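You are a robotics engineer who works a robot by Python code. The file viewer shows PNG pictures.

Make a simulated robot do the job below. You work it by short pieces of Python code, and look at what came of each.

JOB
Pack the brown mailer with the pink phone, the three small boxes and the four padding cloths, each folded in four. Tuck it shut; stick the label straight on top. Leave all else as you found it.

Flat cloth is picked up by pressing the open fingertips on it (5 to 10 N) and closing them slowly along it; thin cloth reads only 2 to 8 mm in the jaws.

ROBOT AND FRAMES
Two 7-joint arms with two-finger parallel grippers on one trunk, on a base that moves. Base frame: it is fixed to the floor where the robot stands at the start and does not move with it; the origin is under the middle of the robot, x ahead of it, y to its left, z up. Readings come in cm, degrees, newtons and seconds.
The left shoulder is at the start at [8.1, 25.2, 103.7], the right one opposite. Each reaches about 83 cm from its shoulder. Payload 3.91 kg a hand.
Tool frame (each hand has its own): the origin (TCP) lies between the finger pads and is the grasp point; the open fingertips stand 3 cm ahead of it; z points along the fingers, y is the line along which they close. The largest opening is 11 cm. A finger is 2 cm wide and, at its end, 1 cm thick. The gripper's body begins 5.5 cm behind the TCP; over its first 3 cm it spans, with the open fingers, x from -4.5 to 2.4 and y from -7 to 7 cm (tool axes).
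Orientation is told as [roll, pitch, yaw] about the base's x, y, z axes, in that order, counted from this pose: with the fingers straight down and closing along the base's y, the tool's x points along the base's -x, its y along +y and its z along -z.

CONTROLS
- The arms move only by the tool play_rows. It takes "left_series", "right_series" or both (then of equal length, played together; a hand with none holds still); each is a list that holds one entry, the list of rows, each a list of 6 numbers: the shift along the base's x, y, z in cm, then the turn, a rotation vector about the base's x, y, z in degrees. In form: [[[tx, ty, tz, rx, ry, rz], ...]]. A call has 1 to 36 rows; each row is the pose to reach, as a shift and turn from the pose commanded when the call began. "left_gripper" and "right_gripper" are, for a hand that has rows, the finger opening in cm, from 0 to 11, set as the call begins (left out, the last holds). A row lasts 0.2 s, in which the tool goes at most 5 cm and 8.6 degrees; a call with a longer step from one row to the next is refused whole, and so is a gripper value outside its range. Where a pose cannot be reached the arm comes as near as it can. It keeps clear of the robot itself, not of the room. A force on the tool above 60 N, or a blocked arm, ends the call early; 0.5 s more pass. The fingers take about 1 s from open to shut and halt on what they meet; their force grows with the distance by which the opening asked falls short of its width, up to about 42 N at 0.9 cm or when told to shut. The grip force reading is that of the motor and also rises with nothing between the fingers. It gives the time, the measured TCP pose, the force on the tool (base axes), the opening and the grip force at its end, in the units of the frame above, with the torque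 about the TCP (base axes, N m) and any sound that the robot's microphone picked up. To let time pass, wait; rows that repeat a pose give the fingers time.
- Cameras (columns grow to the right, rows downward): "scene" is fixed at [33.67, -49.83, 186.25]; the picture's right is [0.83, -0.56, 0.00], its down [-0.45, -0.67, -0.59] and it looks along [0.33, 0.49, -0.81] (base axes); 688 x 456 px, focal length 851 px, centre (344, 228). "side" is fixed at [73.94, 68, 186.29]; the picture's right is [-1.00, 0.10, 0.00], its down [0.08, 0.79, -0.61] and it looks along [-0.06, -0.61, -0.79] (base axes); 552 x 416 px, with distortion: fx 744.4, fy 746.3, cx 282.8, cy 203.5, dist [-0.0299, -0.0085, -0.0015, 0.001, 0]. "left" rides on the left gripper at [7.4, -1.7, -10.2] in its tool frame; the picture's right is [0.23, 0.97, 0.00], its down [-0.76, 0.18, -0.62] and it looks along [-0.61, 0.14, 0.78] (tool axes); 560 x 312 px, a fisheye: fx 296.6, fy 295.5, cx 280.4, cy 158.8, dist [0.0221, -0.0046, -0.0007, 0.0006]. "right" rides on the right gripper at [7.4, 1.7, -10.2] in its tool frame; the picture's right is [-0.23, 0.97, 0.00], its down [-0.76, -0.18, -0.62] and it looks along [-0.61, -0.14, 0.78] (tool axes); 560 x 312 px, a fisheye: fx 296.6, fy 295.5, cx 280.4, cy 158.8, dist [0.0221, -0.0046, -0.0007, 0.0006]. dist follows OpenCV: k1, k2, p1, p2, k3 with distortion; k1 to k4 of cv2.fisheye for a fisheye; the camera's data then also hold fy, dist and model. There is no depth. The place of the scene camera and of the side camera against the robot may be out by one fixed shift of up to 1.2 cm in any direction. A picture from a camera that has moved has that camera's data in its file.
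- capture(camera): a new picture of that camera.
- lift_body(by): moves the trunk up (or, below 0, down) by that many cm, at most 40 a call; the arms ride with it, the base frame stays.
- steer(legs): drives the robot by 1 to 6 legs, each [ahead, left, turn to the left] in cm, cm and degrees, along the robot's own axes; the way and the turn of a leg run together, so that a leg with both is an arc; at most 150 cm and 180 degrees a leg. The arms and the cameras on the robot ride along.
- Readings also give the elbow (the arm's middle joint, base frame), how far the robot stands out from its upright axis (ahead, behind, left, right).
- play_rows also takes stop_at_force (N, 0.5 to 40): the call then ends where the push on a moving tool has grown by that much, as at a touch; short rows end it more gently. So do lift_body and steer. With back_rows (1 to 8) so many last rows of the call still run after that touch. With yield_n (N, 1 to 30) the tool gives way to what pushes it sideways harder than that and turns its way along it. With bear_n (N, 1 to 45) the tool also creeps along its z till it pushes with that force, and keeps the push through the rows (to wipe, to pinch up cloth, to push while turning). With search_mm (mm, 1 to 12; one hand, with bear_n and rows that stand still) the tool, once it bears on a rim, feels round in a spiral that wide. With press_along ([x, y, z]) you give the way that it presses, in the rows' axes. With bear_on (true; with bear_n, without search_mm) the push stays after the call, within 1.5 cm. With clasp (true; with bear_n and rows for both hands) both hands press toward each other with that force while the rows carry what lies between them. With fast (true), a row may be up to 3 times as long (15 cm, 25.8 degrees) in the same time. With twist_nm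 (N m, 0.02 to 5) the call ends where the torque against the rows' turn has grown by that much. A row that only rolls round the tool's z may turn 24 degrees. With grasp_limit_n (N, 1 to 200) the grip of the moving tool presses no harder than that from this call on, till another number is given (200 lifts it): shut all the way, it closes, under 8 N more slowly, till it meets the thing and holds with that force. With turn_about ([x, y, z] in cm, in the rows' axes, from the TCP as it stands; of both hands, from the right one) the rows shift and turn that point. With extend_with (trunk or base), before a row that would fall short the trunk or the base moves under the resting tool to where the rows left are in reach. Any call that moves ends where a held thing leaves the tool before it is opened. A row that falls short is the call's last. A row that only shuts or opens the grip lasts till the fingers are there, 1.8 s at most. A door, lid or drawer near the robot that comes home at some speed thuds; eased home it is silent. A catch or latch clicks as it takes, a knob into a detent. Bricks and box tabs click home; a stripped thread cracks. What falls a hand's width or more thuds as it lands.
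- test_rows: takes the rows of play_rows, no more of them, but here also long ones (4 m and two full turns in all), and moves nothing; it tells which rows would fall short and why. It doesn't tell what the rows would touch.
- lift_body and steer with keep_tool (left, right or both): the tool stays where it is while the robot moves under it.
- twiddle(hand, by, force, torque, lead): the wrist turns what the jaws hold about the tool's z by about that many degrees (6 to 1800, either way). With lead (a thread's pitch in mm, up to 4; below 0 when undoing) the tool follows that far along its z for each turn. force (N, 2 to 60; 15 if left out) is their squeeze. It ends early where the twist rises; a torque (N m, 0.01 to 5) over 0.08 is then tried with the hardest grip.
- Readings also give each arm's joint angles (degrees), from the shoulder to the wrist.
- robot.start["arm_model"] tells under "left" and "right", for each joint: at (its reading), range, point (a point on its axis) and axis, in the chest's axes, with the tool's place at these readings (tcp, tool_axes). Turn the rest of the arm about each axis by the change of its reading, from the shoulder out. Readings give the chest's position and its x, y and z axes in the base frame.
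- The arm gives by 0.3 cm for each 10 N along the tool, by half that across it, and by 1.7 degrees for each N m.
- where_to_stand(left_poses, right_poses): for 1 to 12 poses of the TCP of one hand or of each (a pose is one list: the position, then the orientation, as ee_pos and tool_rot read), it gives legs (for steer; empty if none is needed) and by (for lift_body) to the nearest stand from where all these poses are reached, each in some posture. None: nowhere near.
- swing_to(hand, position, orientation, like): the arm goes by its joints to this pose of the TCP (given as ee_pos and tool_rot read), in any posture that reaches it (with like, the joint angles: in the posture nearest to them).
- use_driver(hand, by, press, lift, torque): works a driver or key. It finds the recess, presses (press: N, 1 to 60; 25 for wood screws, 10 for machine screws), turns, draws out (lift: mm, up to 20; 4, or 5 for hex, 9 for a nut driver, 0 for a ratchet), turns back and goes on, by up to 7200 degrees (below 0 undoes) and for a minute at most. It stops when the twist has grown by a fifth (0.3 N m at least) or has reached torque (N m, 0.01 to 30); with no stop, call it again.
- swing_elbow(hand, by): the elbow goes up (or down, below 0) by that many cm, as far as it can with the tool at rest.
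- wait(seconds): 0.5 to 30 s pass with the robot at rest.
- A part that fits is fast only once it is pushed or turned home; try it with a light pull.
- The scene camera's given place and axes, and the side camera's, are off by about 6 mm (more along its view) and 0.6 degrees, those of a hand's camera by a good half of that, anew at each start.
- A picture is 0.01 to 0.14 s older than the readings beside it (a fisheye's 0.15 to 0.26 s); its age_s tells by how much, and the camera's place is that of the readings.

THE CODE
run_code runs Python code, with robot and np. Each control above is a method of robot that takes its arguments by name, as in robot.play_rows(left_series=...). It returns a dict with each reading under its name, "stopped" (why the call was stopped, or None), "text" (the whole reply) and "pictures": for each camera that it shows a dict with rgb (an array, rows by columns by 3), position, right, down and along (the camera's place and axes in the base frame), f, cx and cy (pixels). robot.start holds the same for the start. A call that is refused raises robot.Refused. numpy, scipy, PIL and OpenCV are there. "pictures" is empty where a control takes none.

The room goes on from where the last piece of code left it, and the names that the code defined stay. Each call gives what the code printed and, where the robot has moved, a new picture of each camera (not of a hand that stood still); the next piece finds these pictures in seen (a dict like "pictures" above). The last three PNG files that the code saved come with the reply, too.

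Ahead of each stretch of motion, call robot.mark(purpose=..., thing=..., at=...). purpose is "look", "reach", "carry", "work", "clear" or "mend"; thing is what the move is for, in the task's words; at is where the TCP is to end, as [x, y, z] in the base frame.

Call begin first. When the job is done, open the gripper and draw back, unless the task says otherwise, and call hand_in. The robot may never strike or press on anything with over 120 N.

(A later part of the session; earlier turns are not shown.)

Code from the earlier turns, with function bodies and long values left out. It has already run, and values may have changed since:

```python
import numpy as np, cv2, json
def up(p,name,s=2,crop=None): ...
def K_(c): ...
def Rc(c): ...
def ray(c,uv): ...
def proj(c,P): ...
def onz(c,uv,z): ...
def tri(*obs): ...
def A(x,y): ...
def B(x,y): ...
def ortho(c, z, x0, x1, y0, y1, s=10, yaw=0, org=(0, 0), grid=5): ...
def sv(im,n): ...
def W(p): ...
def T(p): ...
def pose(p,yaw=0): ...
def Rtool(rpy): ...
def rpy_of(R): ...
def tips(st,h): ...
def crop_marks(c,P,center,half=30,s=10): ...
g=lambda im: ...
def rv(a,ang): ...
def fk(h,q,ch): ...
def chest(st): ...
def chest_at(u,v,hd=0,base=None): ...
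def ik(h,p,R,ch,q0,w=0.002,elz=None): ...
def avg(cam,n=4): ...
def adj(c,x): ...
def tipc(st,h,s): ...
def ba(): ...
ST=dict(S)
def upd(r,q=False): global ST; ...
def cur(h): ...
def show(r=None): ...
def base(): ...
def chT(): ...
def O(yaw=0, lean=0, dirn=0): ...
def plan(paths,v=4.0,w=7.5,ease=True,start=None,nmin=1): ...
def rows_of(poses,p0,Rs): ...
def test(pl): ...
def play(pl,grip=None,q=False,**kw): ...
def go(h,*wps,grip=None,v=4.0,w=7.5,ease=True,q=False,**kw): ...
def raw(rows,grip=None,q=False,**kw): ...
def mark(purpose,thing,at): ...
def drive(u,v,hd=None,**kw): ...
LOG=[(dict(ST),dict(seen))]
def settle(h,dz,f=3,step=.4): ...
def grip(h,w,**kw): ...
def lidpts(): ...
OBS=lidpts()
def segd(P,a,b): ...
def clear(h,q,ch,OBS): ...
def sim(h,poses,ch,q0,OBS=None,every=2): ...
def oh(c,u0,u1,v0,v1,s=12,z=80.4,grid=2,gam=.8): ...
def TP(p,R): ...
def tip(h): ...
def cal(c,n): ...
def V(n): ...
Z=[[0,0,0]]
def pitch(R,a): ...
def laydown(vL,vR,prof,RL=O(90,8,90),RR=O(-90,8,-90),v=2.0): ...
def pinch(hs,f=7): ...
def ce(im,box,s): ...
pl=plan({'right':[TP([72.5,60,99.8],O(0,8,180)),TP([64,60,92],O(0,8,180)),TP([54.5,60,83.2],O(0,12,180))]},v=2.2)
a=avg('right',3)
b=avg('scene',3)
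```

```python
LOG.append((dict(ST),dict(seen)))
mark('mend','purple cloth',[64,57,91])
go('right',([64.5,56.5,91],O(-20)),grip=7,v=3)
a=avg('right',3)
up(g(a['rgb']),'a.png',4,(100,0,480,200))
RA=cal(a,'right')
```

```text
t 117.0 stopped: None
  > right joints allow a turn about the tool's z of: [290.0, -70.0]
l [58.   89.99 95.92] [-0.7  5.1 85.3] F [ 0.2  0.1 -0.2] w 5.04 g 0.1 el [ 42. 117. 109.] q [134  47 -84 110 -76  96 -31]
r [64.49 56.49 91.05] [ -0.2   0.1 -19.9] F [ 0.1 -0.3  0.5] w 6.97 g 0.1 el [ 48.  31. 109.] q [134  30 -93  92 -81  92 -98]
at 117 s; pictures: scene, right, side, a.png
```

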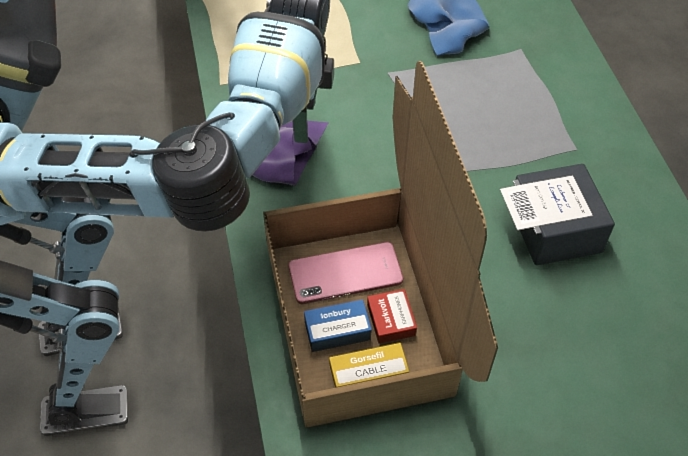

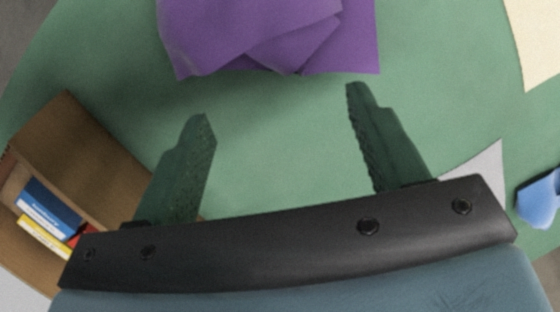

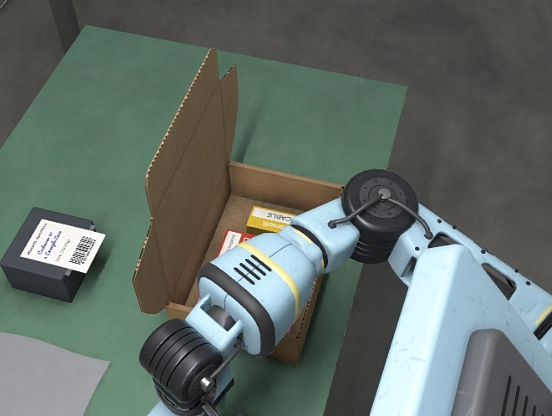

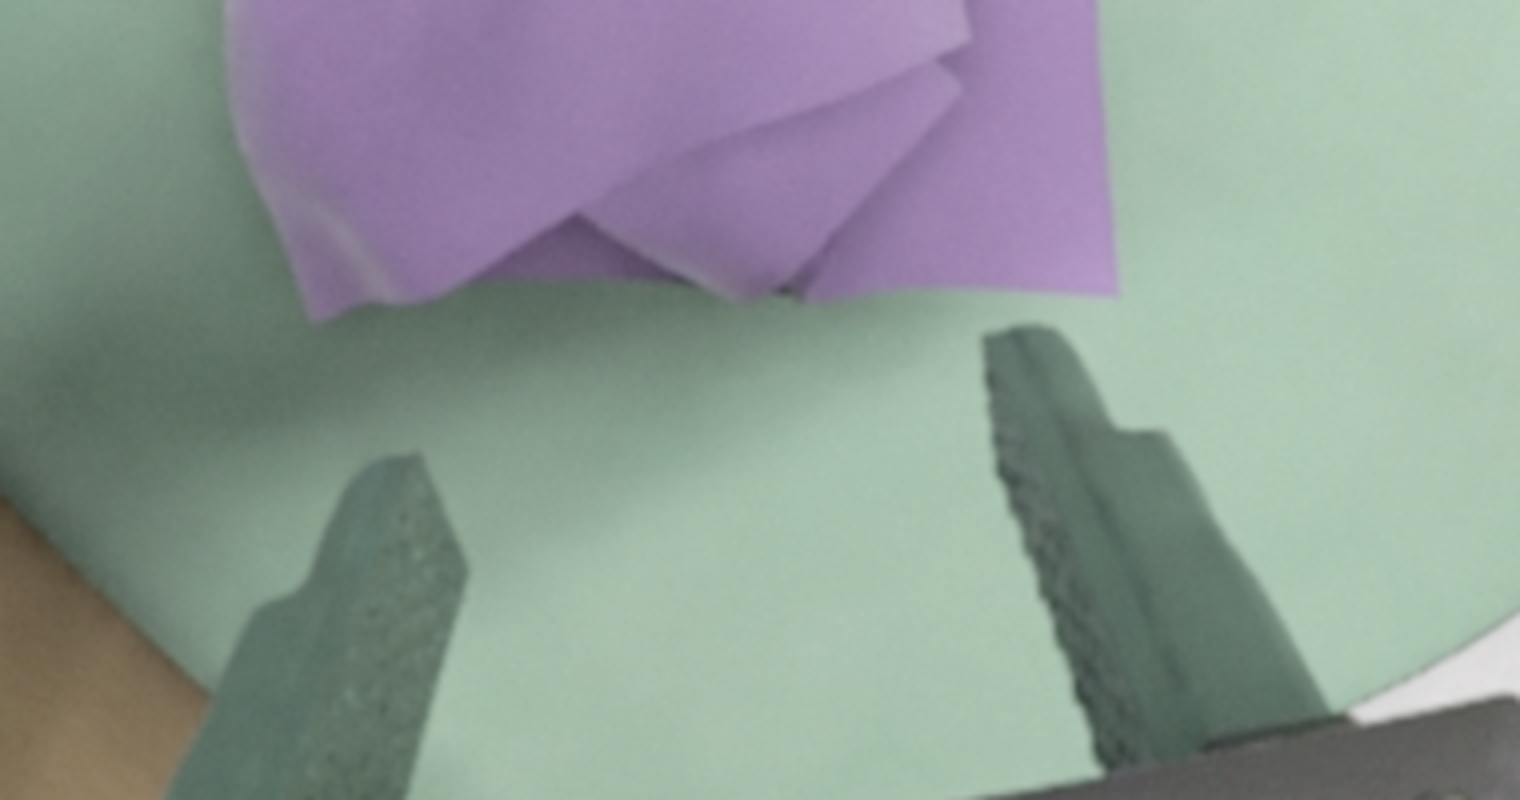

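```python
LOG.append((dict(ST),{'right':a}))
px=lambda x,y:(100+(x+.5)/4-.5,(y+.5)/4-.5)
E=T(onz(RA,[px(1118,295),px(1098,5),px(900,289),px(808,300)],80.45));print(E)
print(T(onz(RA,[px(960,90),px(970,42),px(790,290),px(312,322)],81.5)))
e1=E[1]-E[0];e1/=np.linalg.norm(e1);e2=E[2]-E[0];e2/=np.linalg.norm(e2);print(e1,e2)
cA=E[0]+2.5*e1+1.15*e2;yA=np.degrees(np.arctan2(e1[1],e1[0]))-90;print(cA,yA)
pl=plan({'left':[([62,80,95],O(78)),TP([cA[0],cA[1],84],O(yA))],'right':[([62,46,97],O(-55,30,-90)),([60,42,100],O(-90,80,-90))]})
sim('right',pl['right'],chT(),ST['right_joint angles'],OBS,3)
q=sim('left',pl['left'],chT(),ST['left_joint angles'],OBS,6)
test(pl)
p2=plan({'left':[TP([66,65,95],O(yA,10,90)),TP([64,68,110],O(85,45,90)),TP([64,68,121],O(90,65,90))]},start={'left':pl['left'][-1]})
q=sim('left',p2['left'],chT(),q,OBS,3)
```

```text
[[69.16 62.62 80.45]
 [63.94 64.66 80.45]
 [66.92 59.02 80.45]
 [66.21 57.44 80.45]]
[[63.82 61.72 81.5 ]
 [63.18 62.26 81.5 ]
 [65.46 57.44 81.5 ]
 [61.07 49.93 81.5 ]]
[-0.93  0.36  0.  ] [-0.53 -0.85  0.  ]
[66.23 62.55 80.45] 68.61606629761616
0 [64.3 55.6 91.6] err 0.0 [134  32 -93  94 -80  91 -96] ('wrist', np.float64(9.2), array([ 47.05,  29.48, 108.9 ]))
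3 [63.1 50.2 94.5] err 0.0 [134  46 -88  98 -73  87 -87] ('hand', np.float64(5.9), array([ 42.69,  22.91, 108.27]))
6 [62. 46. 97.] err 0.0 [131  58 -84  99 -62  81 -82] ('hand', np.float64(5.3), array([ 37.91,  18.21, 106.84]))
9 [61.1 43.7 98.7] err 0.0 [126  65 -81  98 -47  75 -79] ('hand', np.float64(6.4), array([ 34.23,  15.64, 105.1 ]))
12 [60.4 42.3 99.7] err 0.0 [120  70 -79  96 -29  70 -80] ('hand', np.float64(7.6), array([ 31.79,  14.36, 103.41]))
15 [ 60.  42. 100.] err 0.0 [113  72 -78  96 -15  68 -83] ('hand', np.float64(8.6), array([ 30.63,  13.89, 102.09]))
0 [58.3 89.4 95.9] err 0.0 [135  46 -85 109 -77  96 -31] ('cam', np.float64(37.3), array([ 42.49, 116.83, 108.91]))
6 [62.  79.9 95. ] err 0.0 [134  26 -87  94 -80  97 -33] ('cam', np.float64(26.7), array([ 48.21, 107.18, 109.81]))
12 [65.3 67.3 89.8] err 0.0 [130   4 -90  72 -84  92 -41] ('cam', np.float64(14.9), array([ 50.88,  94.57, 107.37]))
15 [66.2 62.6 87. ] err 0.0 [127  -5 -92  60 -86  90 -47] ('cam', np.float64(11.2), array([ 50.47,  89.09, 105.77]))
16 rows: every row is in reach
0 [66.2 63.  88.6] err 0.0 [128  -4 -90  61 -85  91 -46] ('cam', np.float64(11.6), array([ 50.55,  89.87, 106.55]))
3 [66.  65.8 98.8] err 0.0 [134   5 -82  68 -79  92 -46] ('cam', np.float64(16.1), array([ 50.41,  95.23, 110.43]))
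6 [ 64.6  68.8 106.5] err 0.0 [134  17 -71  78 -71  86 -36] ('hand', np.float64(23.8), array([ 49.59, 102.14, 110.61]))
9 [ 64.   70.3 114.3] err 0.0 [132  23 -62  81 -64  78 -29] ('hand', np.float64(30.6), array([ 48.66, 105.85, 110.03]))
12 [ 64.   70.7 122.3] err 0.0 [133  23 -55  77 -58  72 -26] ('hand', np.float64(35.1), array([ 48.5 , 105.96, 110.61]))
at 117 s; pictures: scene, side
```

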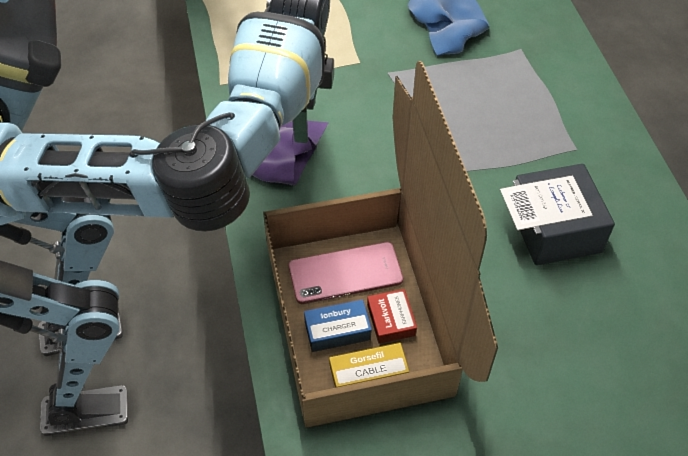

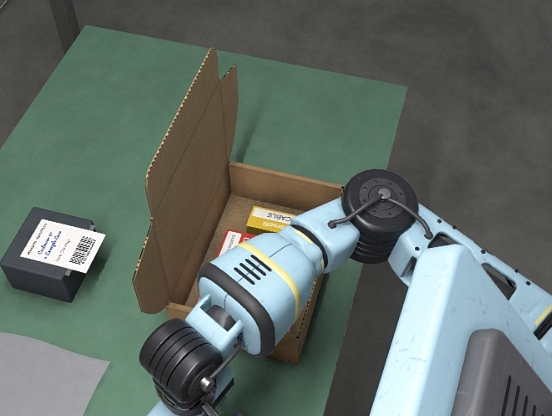

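```python
n=np.array([e1[1],-e1[0],0]);n*=np.sign(n@e2)
cA=E[0]+2.6*e1+.9*n
mark('mend','purple cloth',[cA[0],cA[1],83.5])
pl=plan({'left':[([61,82,95],O(80)),TP([cA[0],cA[1],83.5],O(yA))],'right':[([62,45,98],O(-55,30,-90)),([60,40,101],O(-90,80,-90))]})
if 'every row' in test(pl): play(pl,{'left':3.6})
```

```text
16 rows: every row is in reach
t 120.7 stopped: None
  > left joints allow a turn about the tool's z of: [120.0, -220.0]
  > right joints allow a turn about the tool's z of: [270.0, -100.0]
l [66.43 62.73 86.54] [ 0.3  0.  68.3] F [-0.2  0.3  0. ] w 3.51 g 0.1 el [ 51.  89. 105.] q [127  -5 -92  59 -86  90 -47]
r [ 60.09  40.01 100.96] [ -0.6  80.  -90.9] F [-0.2  1.7 -2.6] w 6.97 g 0.1 el [ 30.  14. 102.] q [116  73 -79  93 -14  71 -82]
at 121 s; pictures: scene, right, left, side
```

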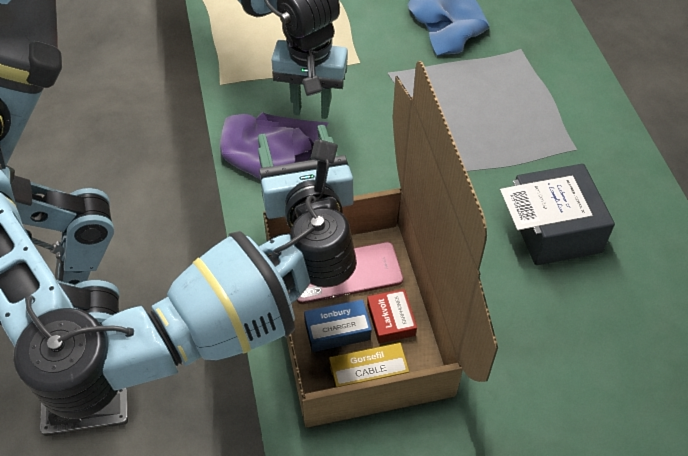

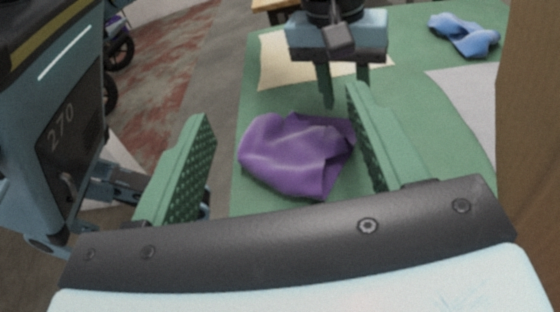

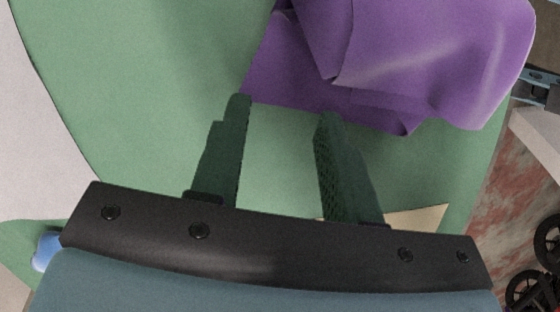

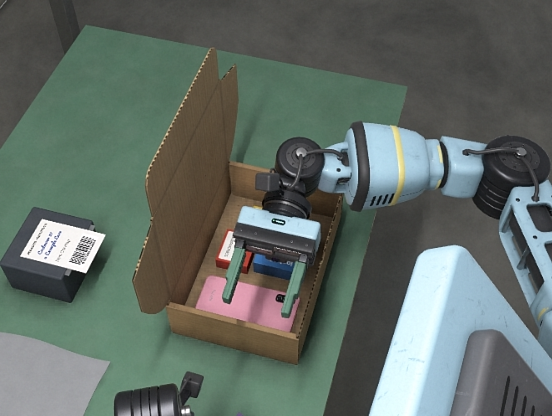

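```python
LOG.append((dict(ST),dict(seen)))
E=T(onz(V('left'),[(241,96),(252,101),(316,113),(262,42),(275,10)],80.45));print(E)
print(T(onz(V('left'),[(324,80),(335,82)],81.5)))
pr=lambda q:proj(V('left'),W(q))
for s in(-1,1):
    print([pr(cA+s*a*e1+b*n).round(0) for a in(1.75,2.75) for b in(-1,1)])
def pinch(hs,f=7,hold=25):
    raw({h:Z*3 for h in hs},bear_n=f,q=True);print('pressed',[tip(h) for h in hs])
    r=raw({h:Z for h in hs},grip={h:0 for h in hs},bear_n=f,grasp_limit_n=7.5,q=True)
    print('pinched',[(ST[h+'_width'],ST[h+'_grip_force']) for h in hs],r['stopped'],r['t'])
    r=raw({h:Z*2 for h in hs},grip={h:0 for h in hs},grasp_limit_n=hold,q=True)
    print('held',[(ST[h+'_width'],ST[h+'_grip_force']) for h in hs]);return r
go('left',TP([cA[0],cA[1],80.9],O(yA)),v=2.5,q=True)
pinch(['left'])
```

```text
[[68.96 62.51 80.45]
 [68.38 62.96 80.45]
 [64.62 64.39 80.45]
 [67.1  59.43 80.45]
 [66.1  57.76 80.45]]
[[64.03 61.78 81.5 ]
 [63.43 61.97 81.5 ]]
[array([252., 102.]), array([258.,  72.]), array([236.,  99.]), array([240.,  69.])]
[array([307., 113.]), array([316.,  84.]), array([323., 116.]), array([332.,  88.])]
pressed [array([66.4 , 62.71, 80.41])]
pinched [(0.0, 32.9)] None 125.3
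held [(0.0, 32.6)]
at 126 s; pictures: scene, left, side
```

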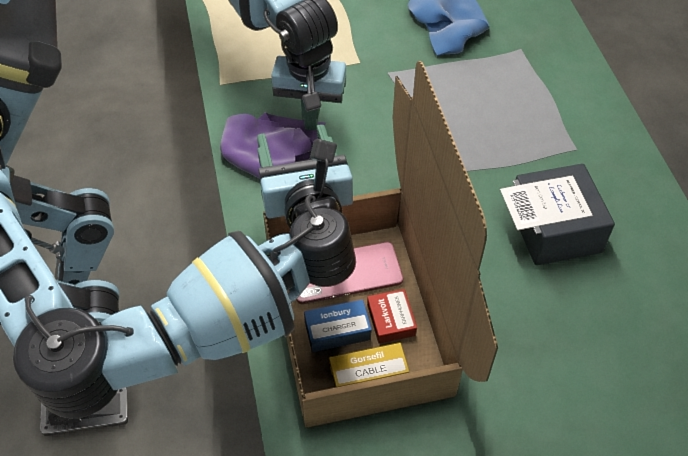

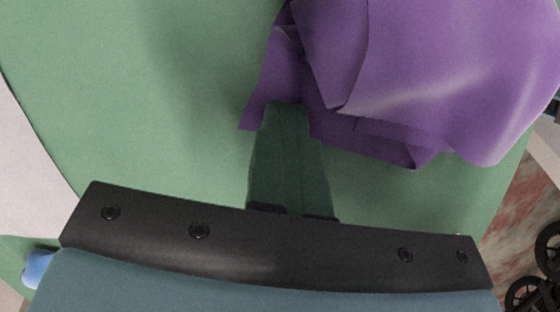

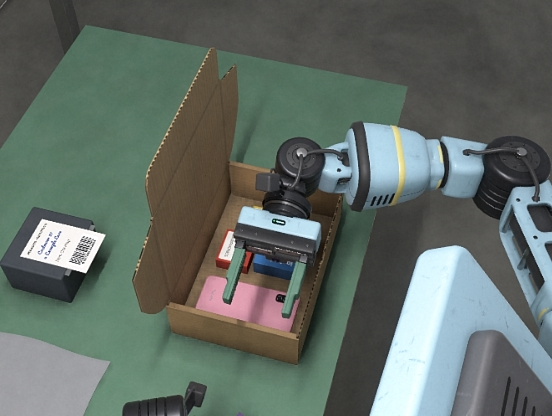

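```python
LOG.append((dict(ST),dict(seen)))
import scipy.ndimage as ndi
def edge(c,us,v0,v1,z=80.4):
    vs=np.arange(v0,v1,.02*np.sign(v1-v0));out=[]
    im=c['rgb'].astype(float);sig=im[...,0]+im[...,2]-2*im[...,1]
    for u in us:
        uv=proj(c,W(np.c_[np.full(len(vs),u),vs,np.full(len(vs),z)]));s=ndi.map_coordinates(ndi.gaussian_filter(sig,.8),[uv[:,1],uv[:,0]],order=1)
        a,b=np.median(s[:15]),np.median(s[-15:]);out.append(v0+np.sign(v1-v0)*.02*np.clip((s-b)/(a-b),0,1).sum())
    return np.array(out)
us=np.arange(53.5,77.5,.1)
e=edge(cal(LOG[11][1]['left'],'left'),us,99.3,101.8)
e2_=edge(cal(LOG[7][1]['left'],'left'),us,69.8,73.2)
im=np.full((700,1250,3),255,np.uint8)
for k,(ee,c) in enumerate(((e,(255,0,0)),(e2_,(0,0,255)))):
    for u,y in zip(us,ee-np.nanmedian(ee)): 
        if np.isfinite(y): cv2.circle(im,(int((u-53)*50),int(200+300*k-y*250)),2,c,-1)
for u in range(53,78): cv2.line(im,((u-53)*50,0),((u-53)*50,699),(200,200,200),1)
sv(im,'a.png')
up(g(seen['left']['rgb']),'b.png',4,(200,0,560,200))
```

```text
at 126 s; pictures: a.png, b.png
```

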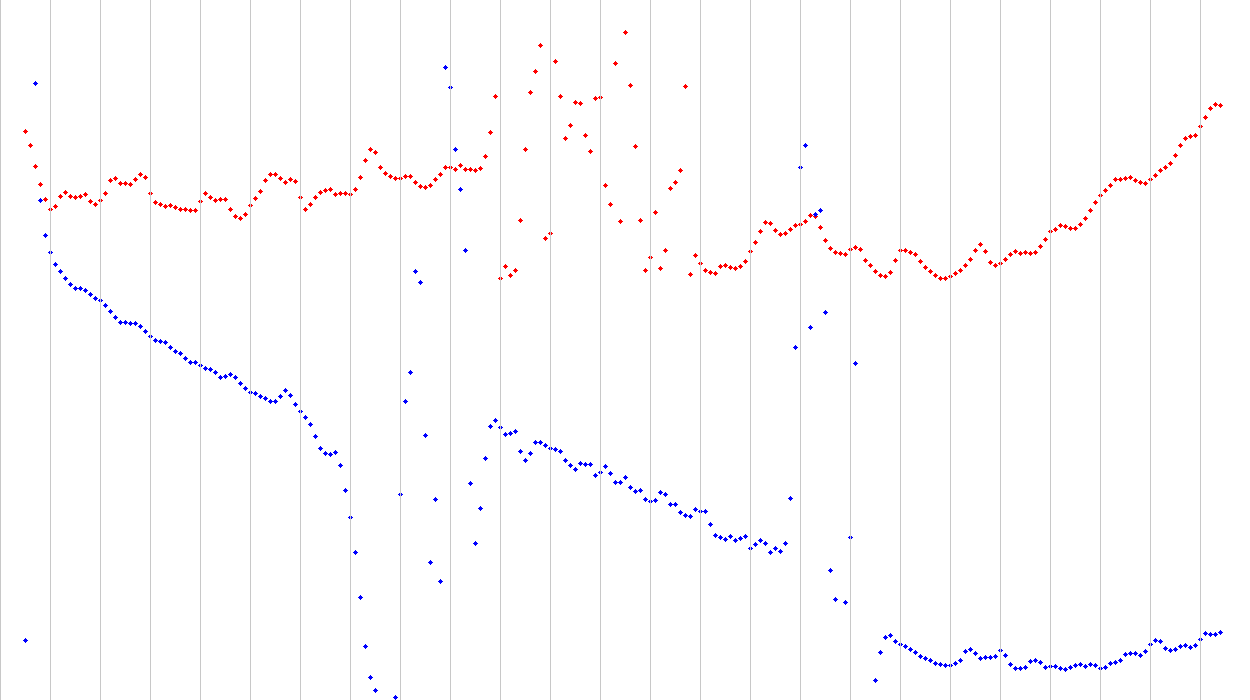

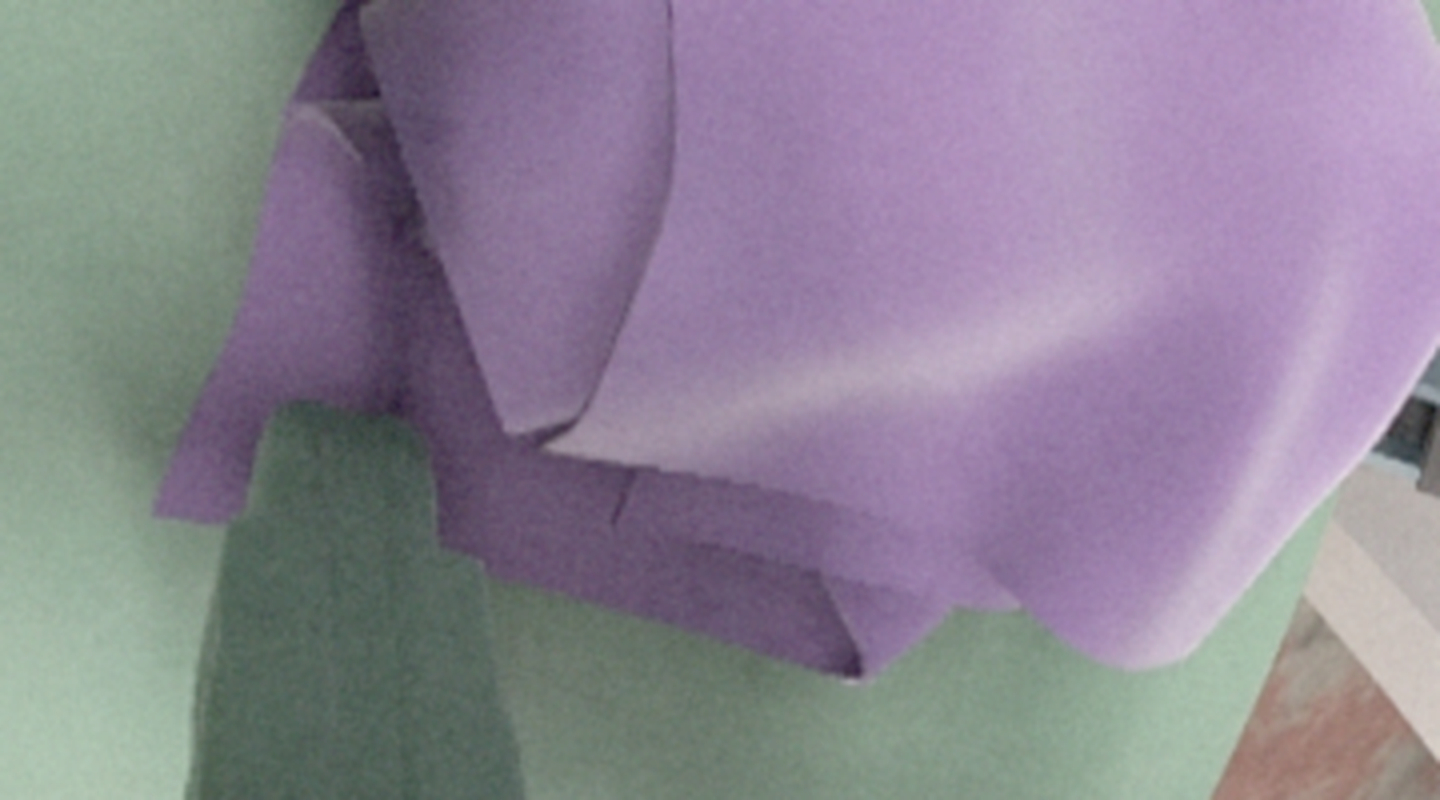

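```python
A0=np.array([69.05,62.55,80.45])
cA=A0+2.4*e1+.65*n
go('left',TP([cA[0],cA[1],81.8],O(yA)),v=2,q=True)
go('left',TP([cA[0],cA[1],81.8],O(yA)),grip=6.2,q=True)
raw({'left':Z*2},q=True);print(ST['left_width'])
go('left',TP([cA[0],cA[1],80.8],O(yA)),v=2,q=True)
pinch(['left'],8)
```

```text
6.24
pressed [array([66.59, 62.76, 80.43])]
pinched [(0.26, 10.2)] None 134.5
held [(0.23, 24.5)]
at 135 s; pictures: scene, side
```

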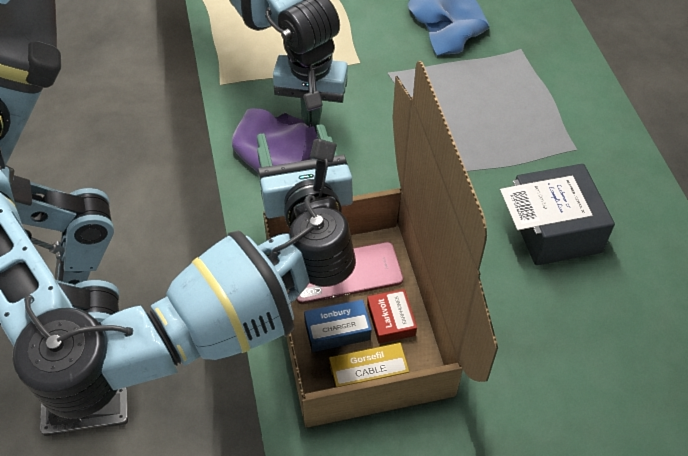

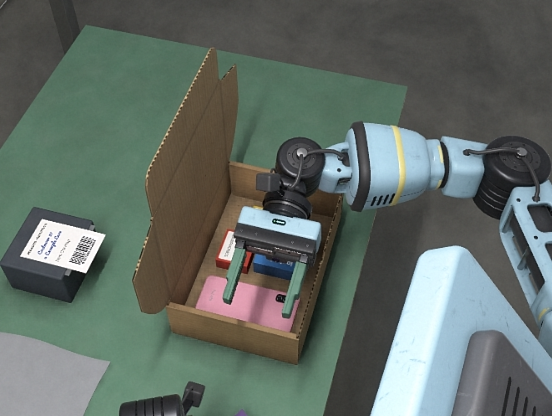

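```python
mark('mend','purple cloth',[63,69,121])
pl=plan({'left':[TP([66,63.5,92],O(yA,8,90)),TP([64,65.5,108],O(85,40,90)),TP([63,66,119],O(90,55,90))]},v=3)
if 'every row' in test(pl): play(pl)
upd(robot.wait(seconds=.8),q=True)
RA=cal(avg('right',3),'right');SA=cal(avg('scene',3),'scene')
sv(np.hstack([cv2.resize(g(RA['rgb'])[0:225,170:400],None,fx=4,fy=4,interpolation=cv2.INTER_CUBIC),cv2.resize(g(SA['rgb'])[0:150,240:380],None,fx=6,fy=6,interpolation=cv2.INTER_CUBIC)]),'a.png')
```

```text
15 rows: every row is in reach
t 138.4 stopped: None
  > left joints allow a turn about the tool's z of: [150.0, -220.0]
l [ 63.05  68.56 120.48] [ 0.1 55.1 90.4] F [ 1.1  0.8 -0.9] w 0.23 g 24.2 el [ 49. 104. 112.] q [136  19 -58  76 -62  78 -23]
r [ 60.06  40.02 100.96] [ -0.5  79.9 -90.7] F [-0.2  1.7 -2.5] w 6.97 g 0.0 el [ 30.  14. 103.] q [116  73 -79  93 -14  71 -83]
at 139 s; pictures: scene, left, side, a.png
```

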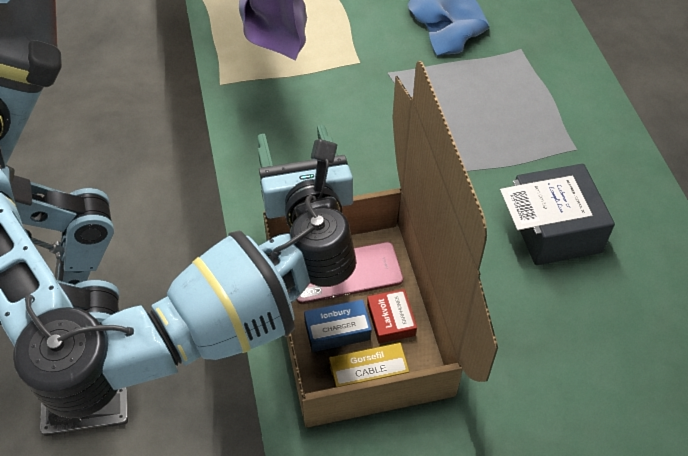

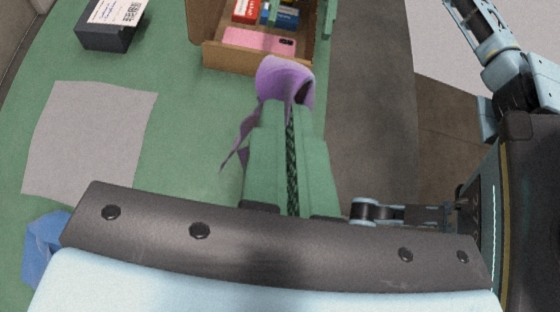

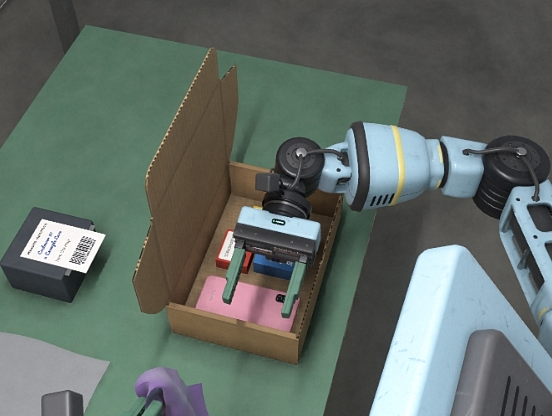

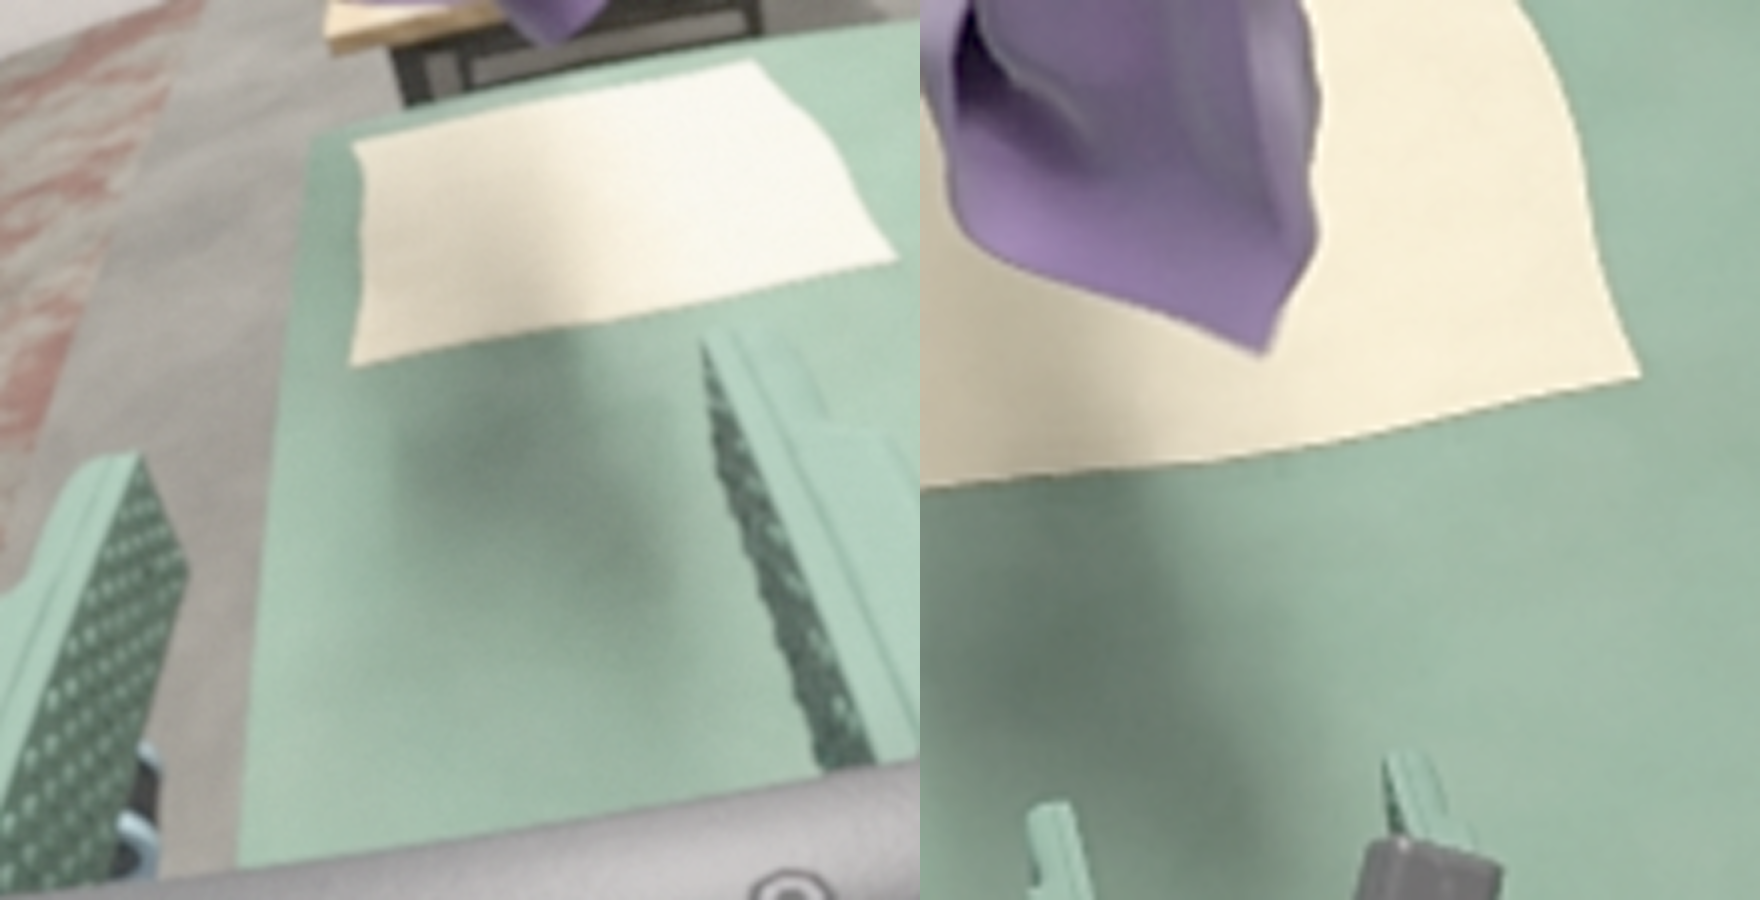

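```python
LOG.append((dict(ST),dict(seen)))
p,e=tri((RA,(308.3,10)),(SA,(297,58.7)));print(T(p),e,tip('left'))
LA=cal(avg('left',4),'left');DA=cal(avg('side',4),'side')
sv(np.hstack([cv2.resize(g(LA['rgb'])[40:190,205:335],None,fx=6,fy=6,interpolation=cv2.INTER_CUBIC),cv2.resize(g(DA['rgb'])[326:416,115:215],None,fx=10,fy=10,interpolation=cv2.INTER_CUBIC)]),'a.png')
```

```text
[64.   59.49 98.96] 0.35779451867419465 [ 63.08  66.06 118.69]
at 140 s; pictures: a.png
```

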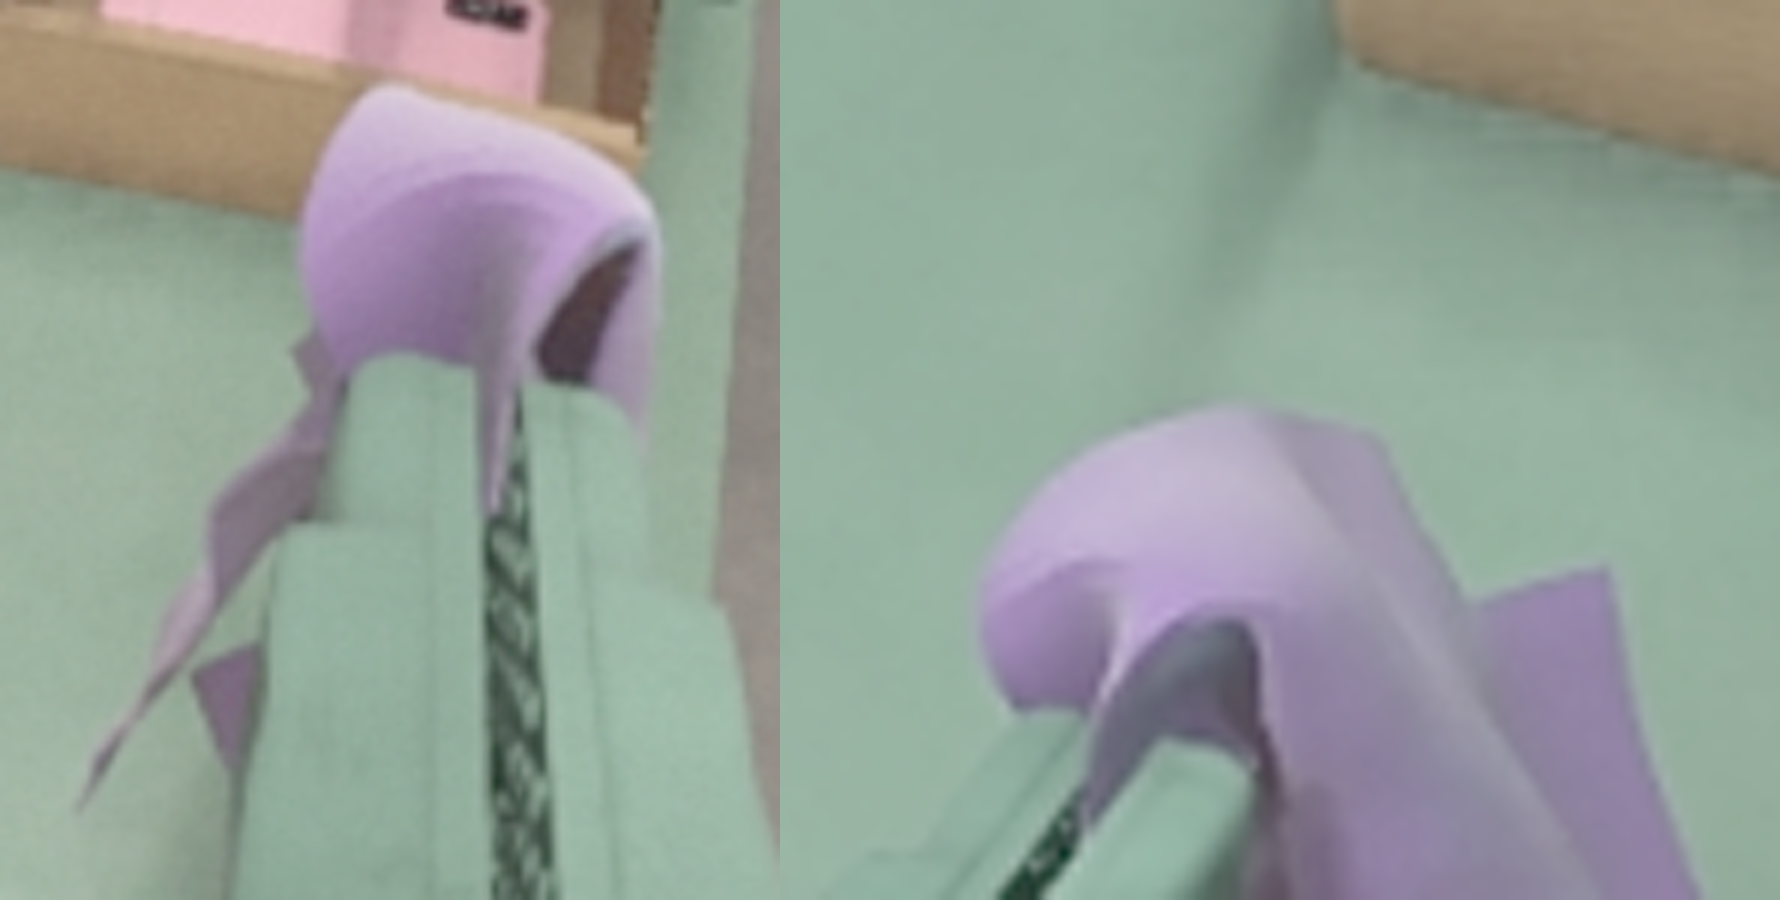

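```python
mark('look','purple cloth',[60,38,109])
pl=plan({'right':[([60,38,109],O(-90,108,-90))]})
if 'every row' in test(pl): play(pl)
RA=cal(avg('right',3),'right')
up(g(RA['rgb']),'a.png',4,(150,0,430,230))
```

```text
6 rows: every row is in reach
t 142.0 stopped: None
  > right joints allow a turn about the tool's z of: [270.0, -140.0]
l [ 63.08  68.53 120.4 ] [ 0.1 55.1 90.3] F [ 1.2  0.7 -0.9] w 0.23 g 23.8 el [ 49. 104. 112.] q [136  19 -58  76 -62  78 -23]
r [ 59.98  37.98 109.02] [-179.3   71.9   90.7] F [-0.6  1.9 -3.3] w 6.97 g 0.0 el [ 30.  14. 101.] q [107  73 -70  92  13  72 -91]
at 142 s; pictures: scene, right, side, a.png
```

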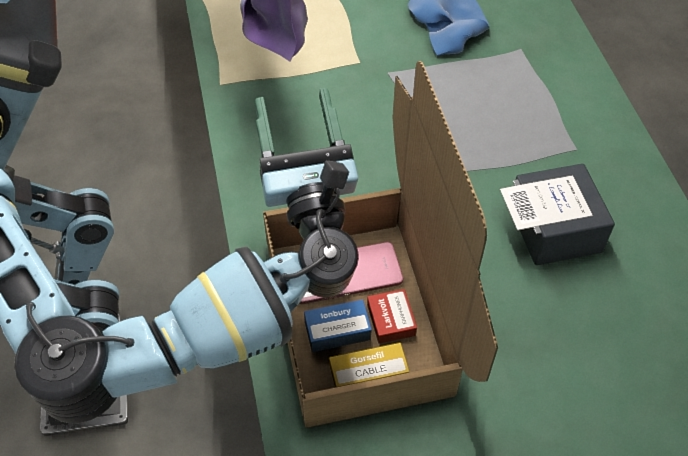

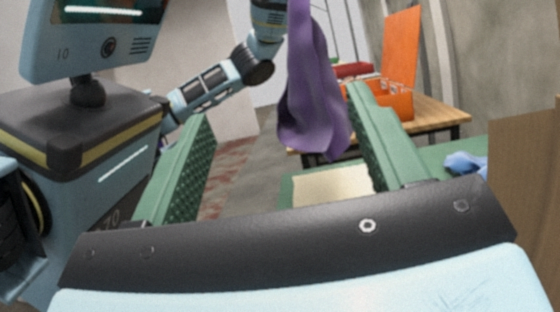

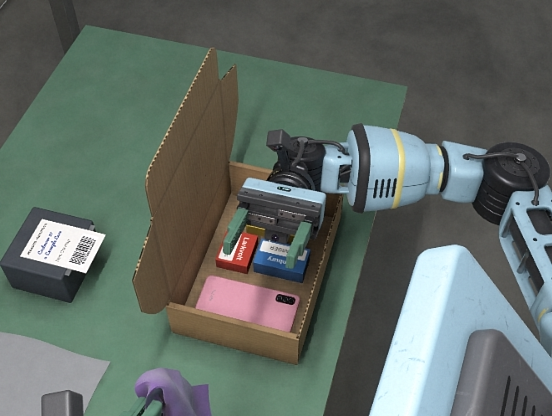

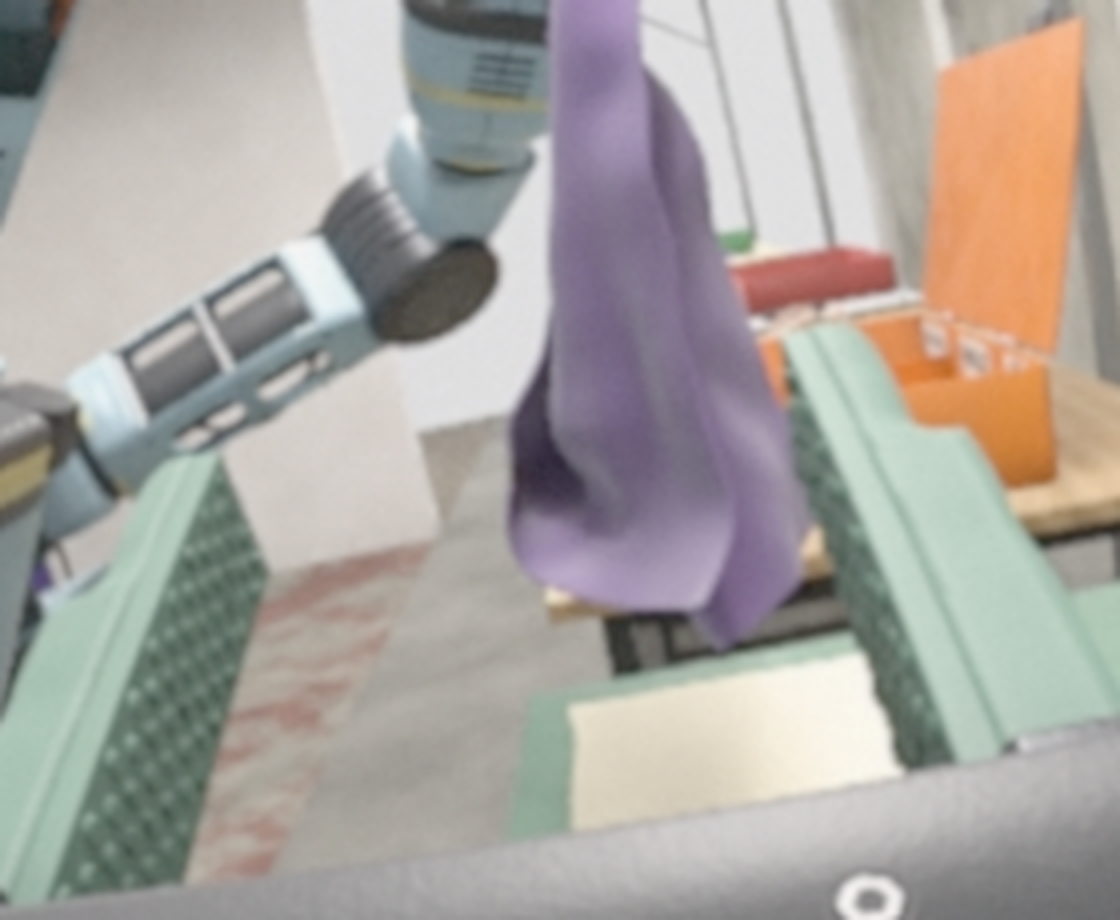

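```python
LOG.append((dict(ST),dict(seen)))
mark('look','purple cloth',[63,62,110])
pl=plan({'left':[TP([63,62,108],O(150,40,150))]},v=3)
if 'every row' in test(pl): play(pl,q=True)
upd(robot.wait(seconds=.6))
RA=cal(avg('right',3),'right');SA=cal(avg('scene',3),'scene')
sv(np.hstack([cv2.resize(g(RA['rgb'])[0:225,170:400],None,fx=4,fy=4,interpolation=cv2.INTER_CUBIC),cv2.resize(g(SA['rgb'])[0:150,220:360],None,fx=6,fy=6,interpolation=cv2.INTER_CUBIC)]),'a.png')
```

```text
10 rows: every row is in reach
t 145.0 stopped: None
l [ 61.36  62.99 110.32] [  0.   39.9 149.8] F [ 1.   0.3 -0.3] w 0.23 g 23.9 el [ 47.  99. 119.] q [151  12 -84  96 -96  76  59]
r [ 59.97  37.99 109.01] [-179.3   71.9   90.6] F [-0.8  1.8 -3.2] w 6.97 g 0.0 el [ 30.  14. 101.] q [107  73 -70  92  13  72 -91]
at 145 s; pictures: scene, left, side, a.png
```

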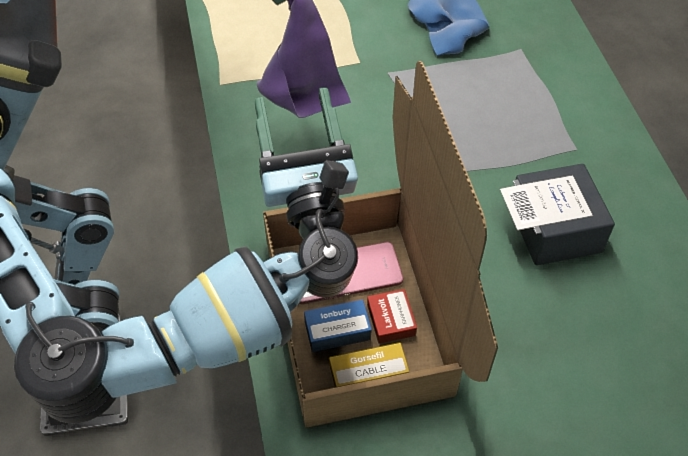

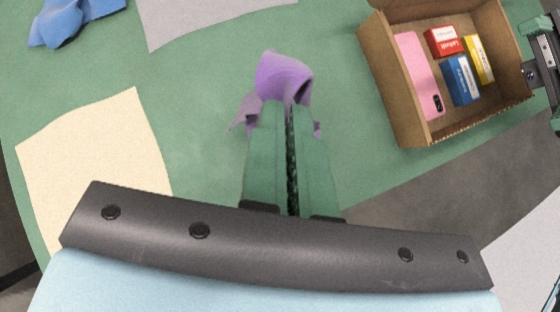

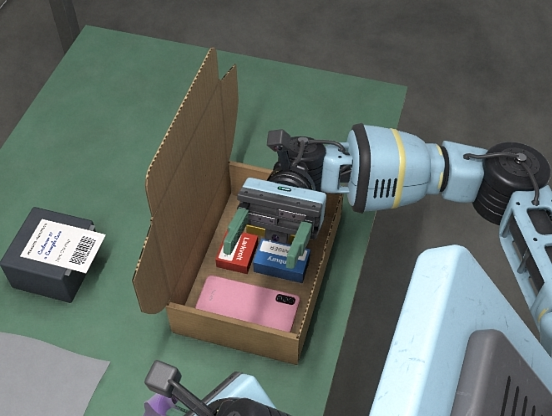

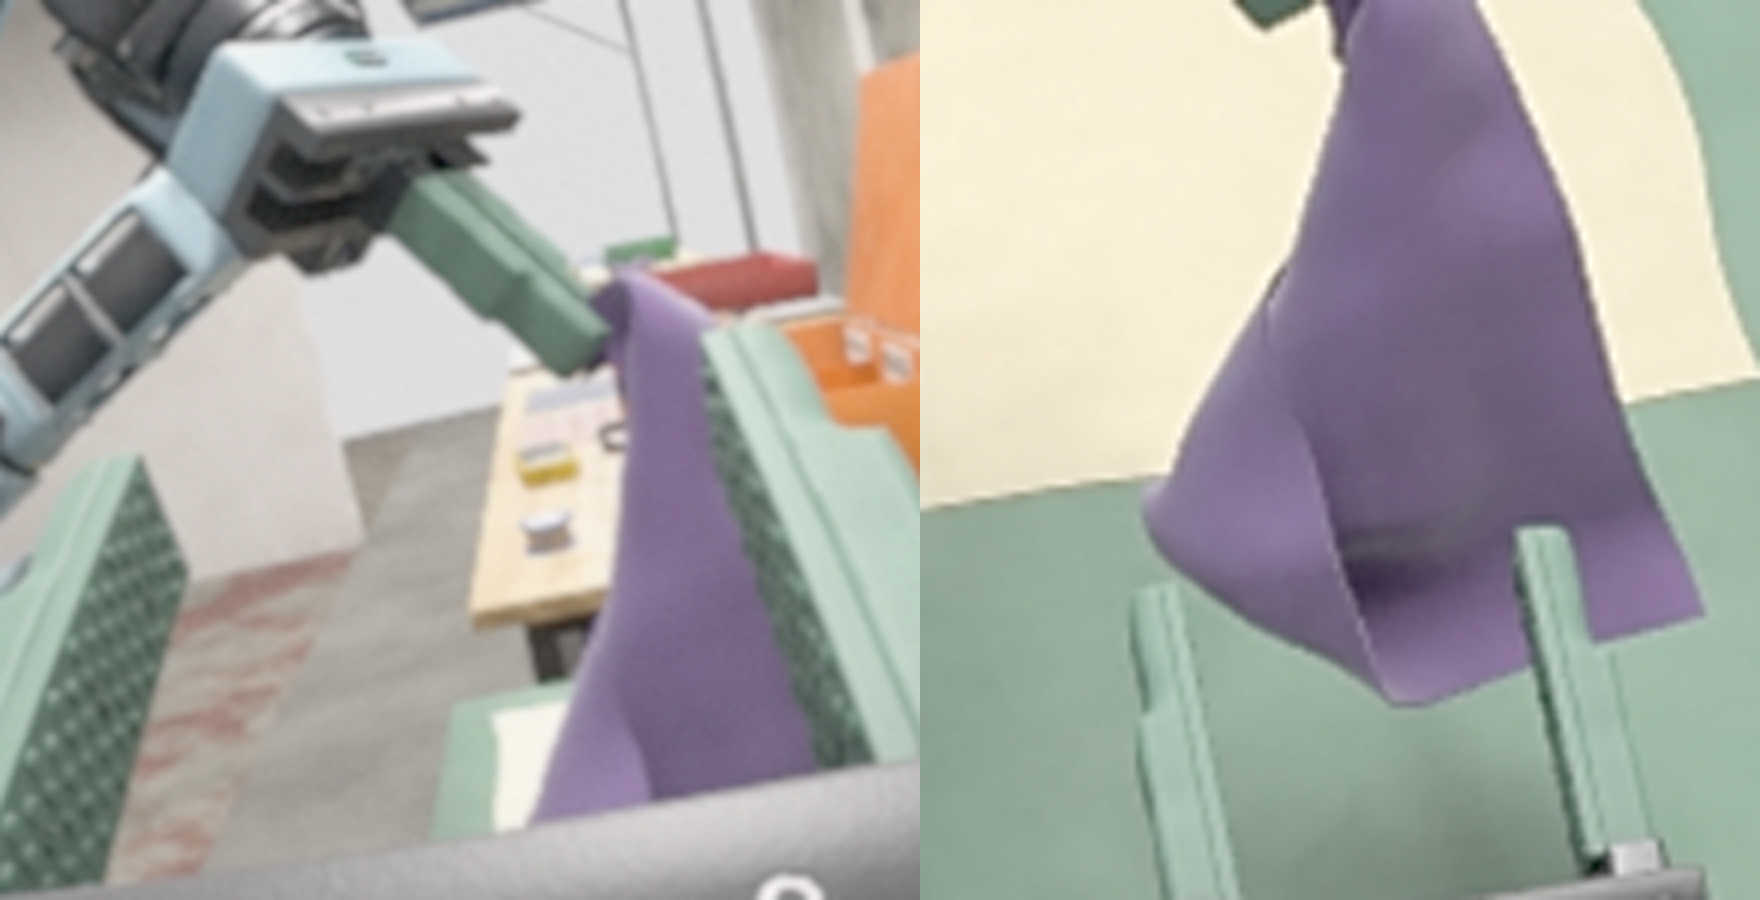

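```python
LOG.append((dict(ST),dict(seen)))
LA=cal(avg('left',4),'left')
def onv(c,uv,v):
    o=T(c['position']);d=T(ray(c,uv));return o+d*(v-o[1])/d[1]
s=lambda x,y:(220+(x-920+.5)/6-.5,(y+.5)/6-.5)
for nm,q in (('fold',s(1405,703)),('B',s(1703,613)),('left',s(1143,505)),('hook',s(1275,295))):
    print(nm,[(onv(SA,q,v).round(1).tolist(),proj(LA,W(onv(SA,q,v))).round(0).tolist(),proj(RA,W(onv(SA,q,v))).round(0).tolist()) for v in(54,58,62,66)])
up(g(LA['rgb']),'a.png',6,(205,40,345,160))
```

```text
fold [([63.5, 54.0, 92.4], [331.0, 113.0], [349.0, 229.0]), ([64.2, 58.0, 88.2], [289.0, 124.0], [352.0, 237.0]), ([64.8, 62.0, 83.9], [254.0, 134.0], [355.0, 243.0]), ([65.4, 66.0, 79.7], [225.0, 143.0], [357.0, 247.0])]
B [([71.2, 54.0, 93.9], [309.0, 43.0], [413.0, 206.0]), ([72.2, 58.0, 89.7], [267.0, 59.0], [410.0, 216.0]), ([73.2, 62.0, 85.5], [233.0, 73.0], [408.0, 224.0]), ([74.1, 66.0, 81.4], [205.0, 85.0], [406.0, 229.0])]
left [([57.5, 54.0, 100.6], [385.0, 165.0], [282.0, 175.0]), ([57.9, 58.0, 96.7], [327.0, 176.0], [294.0, 190.0]), ([58.2, 62.0, 92.8], [279.0, 185.0], [302.0, 201.0]), ([58.6, 66.0, 88.9], [241.0, 193.0], [309.0, 209.0])]
hook [([61.1, 54.0, 106.4], [409.0, 112.0], [305.0, 114.0]), ([61.6, 58.0, 102.8], [334.0, 130.0], [315.0, 137.0]), ([62.1, 62.0, 99.2], [273.0, 146.0], [322.0, 153.0]), ([62.6, 66.0, 95.6], [226.0, 158.0], [328.0, 166.0])]
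at 145 s; pictures: a.png
```

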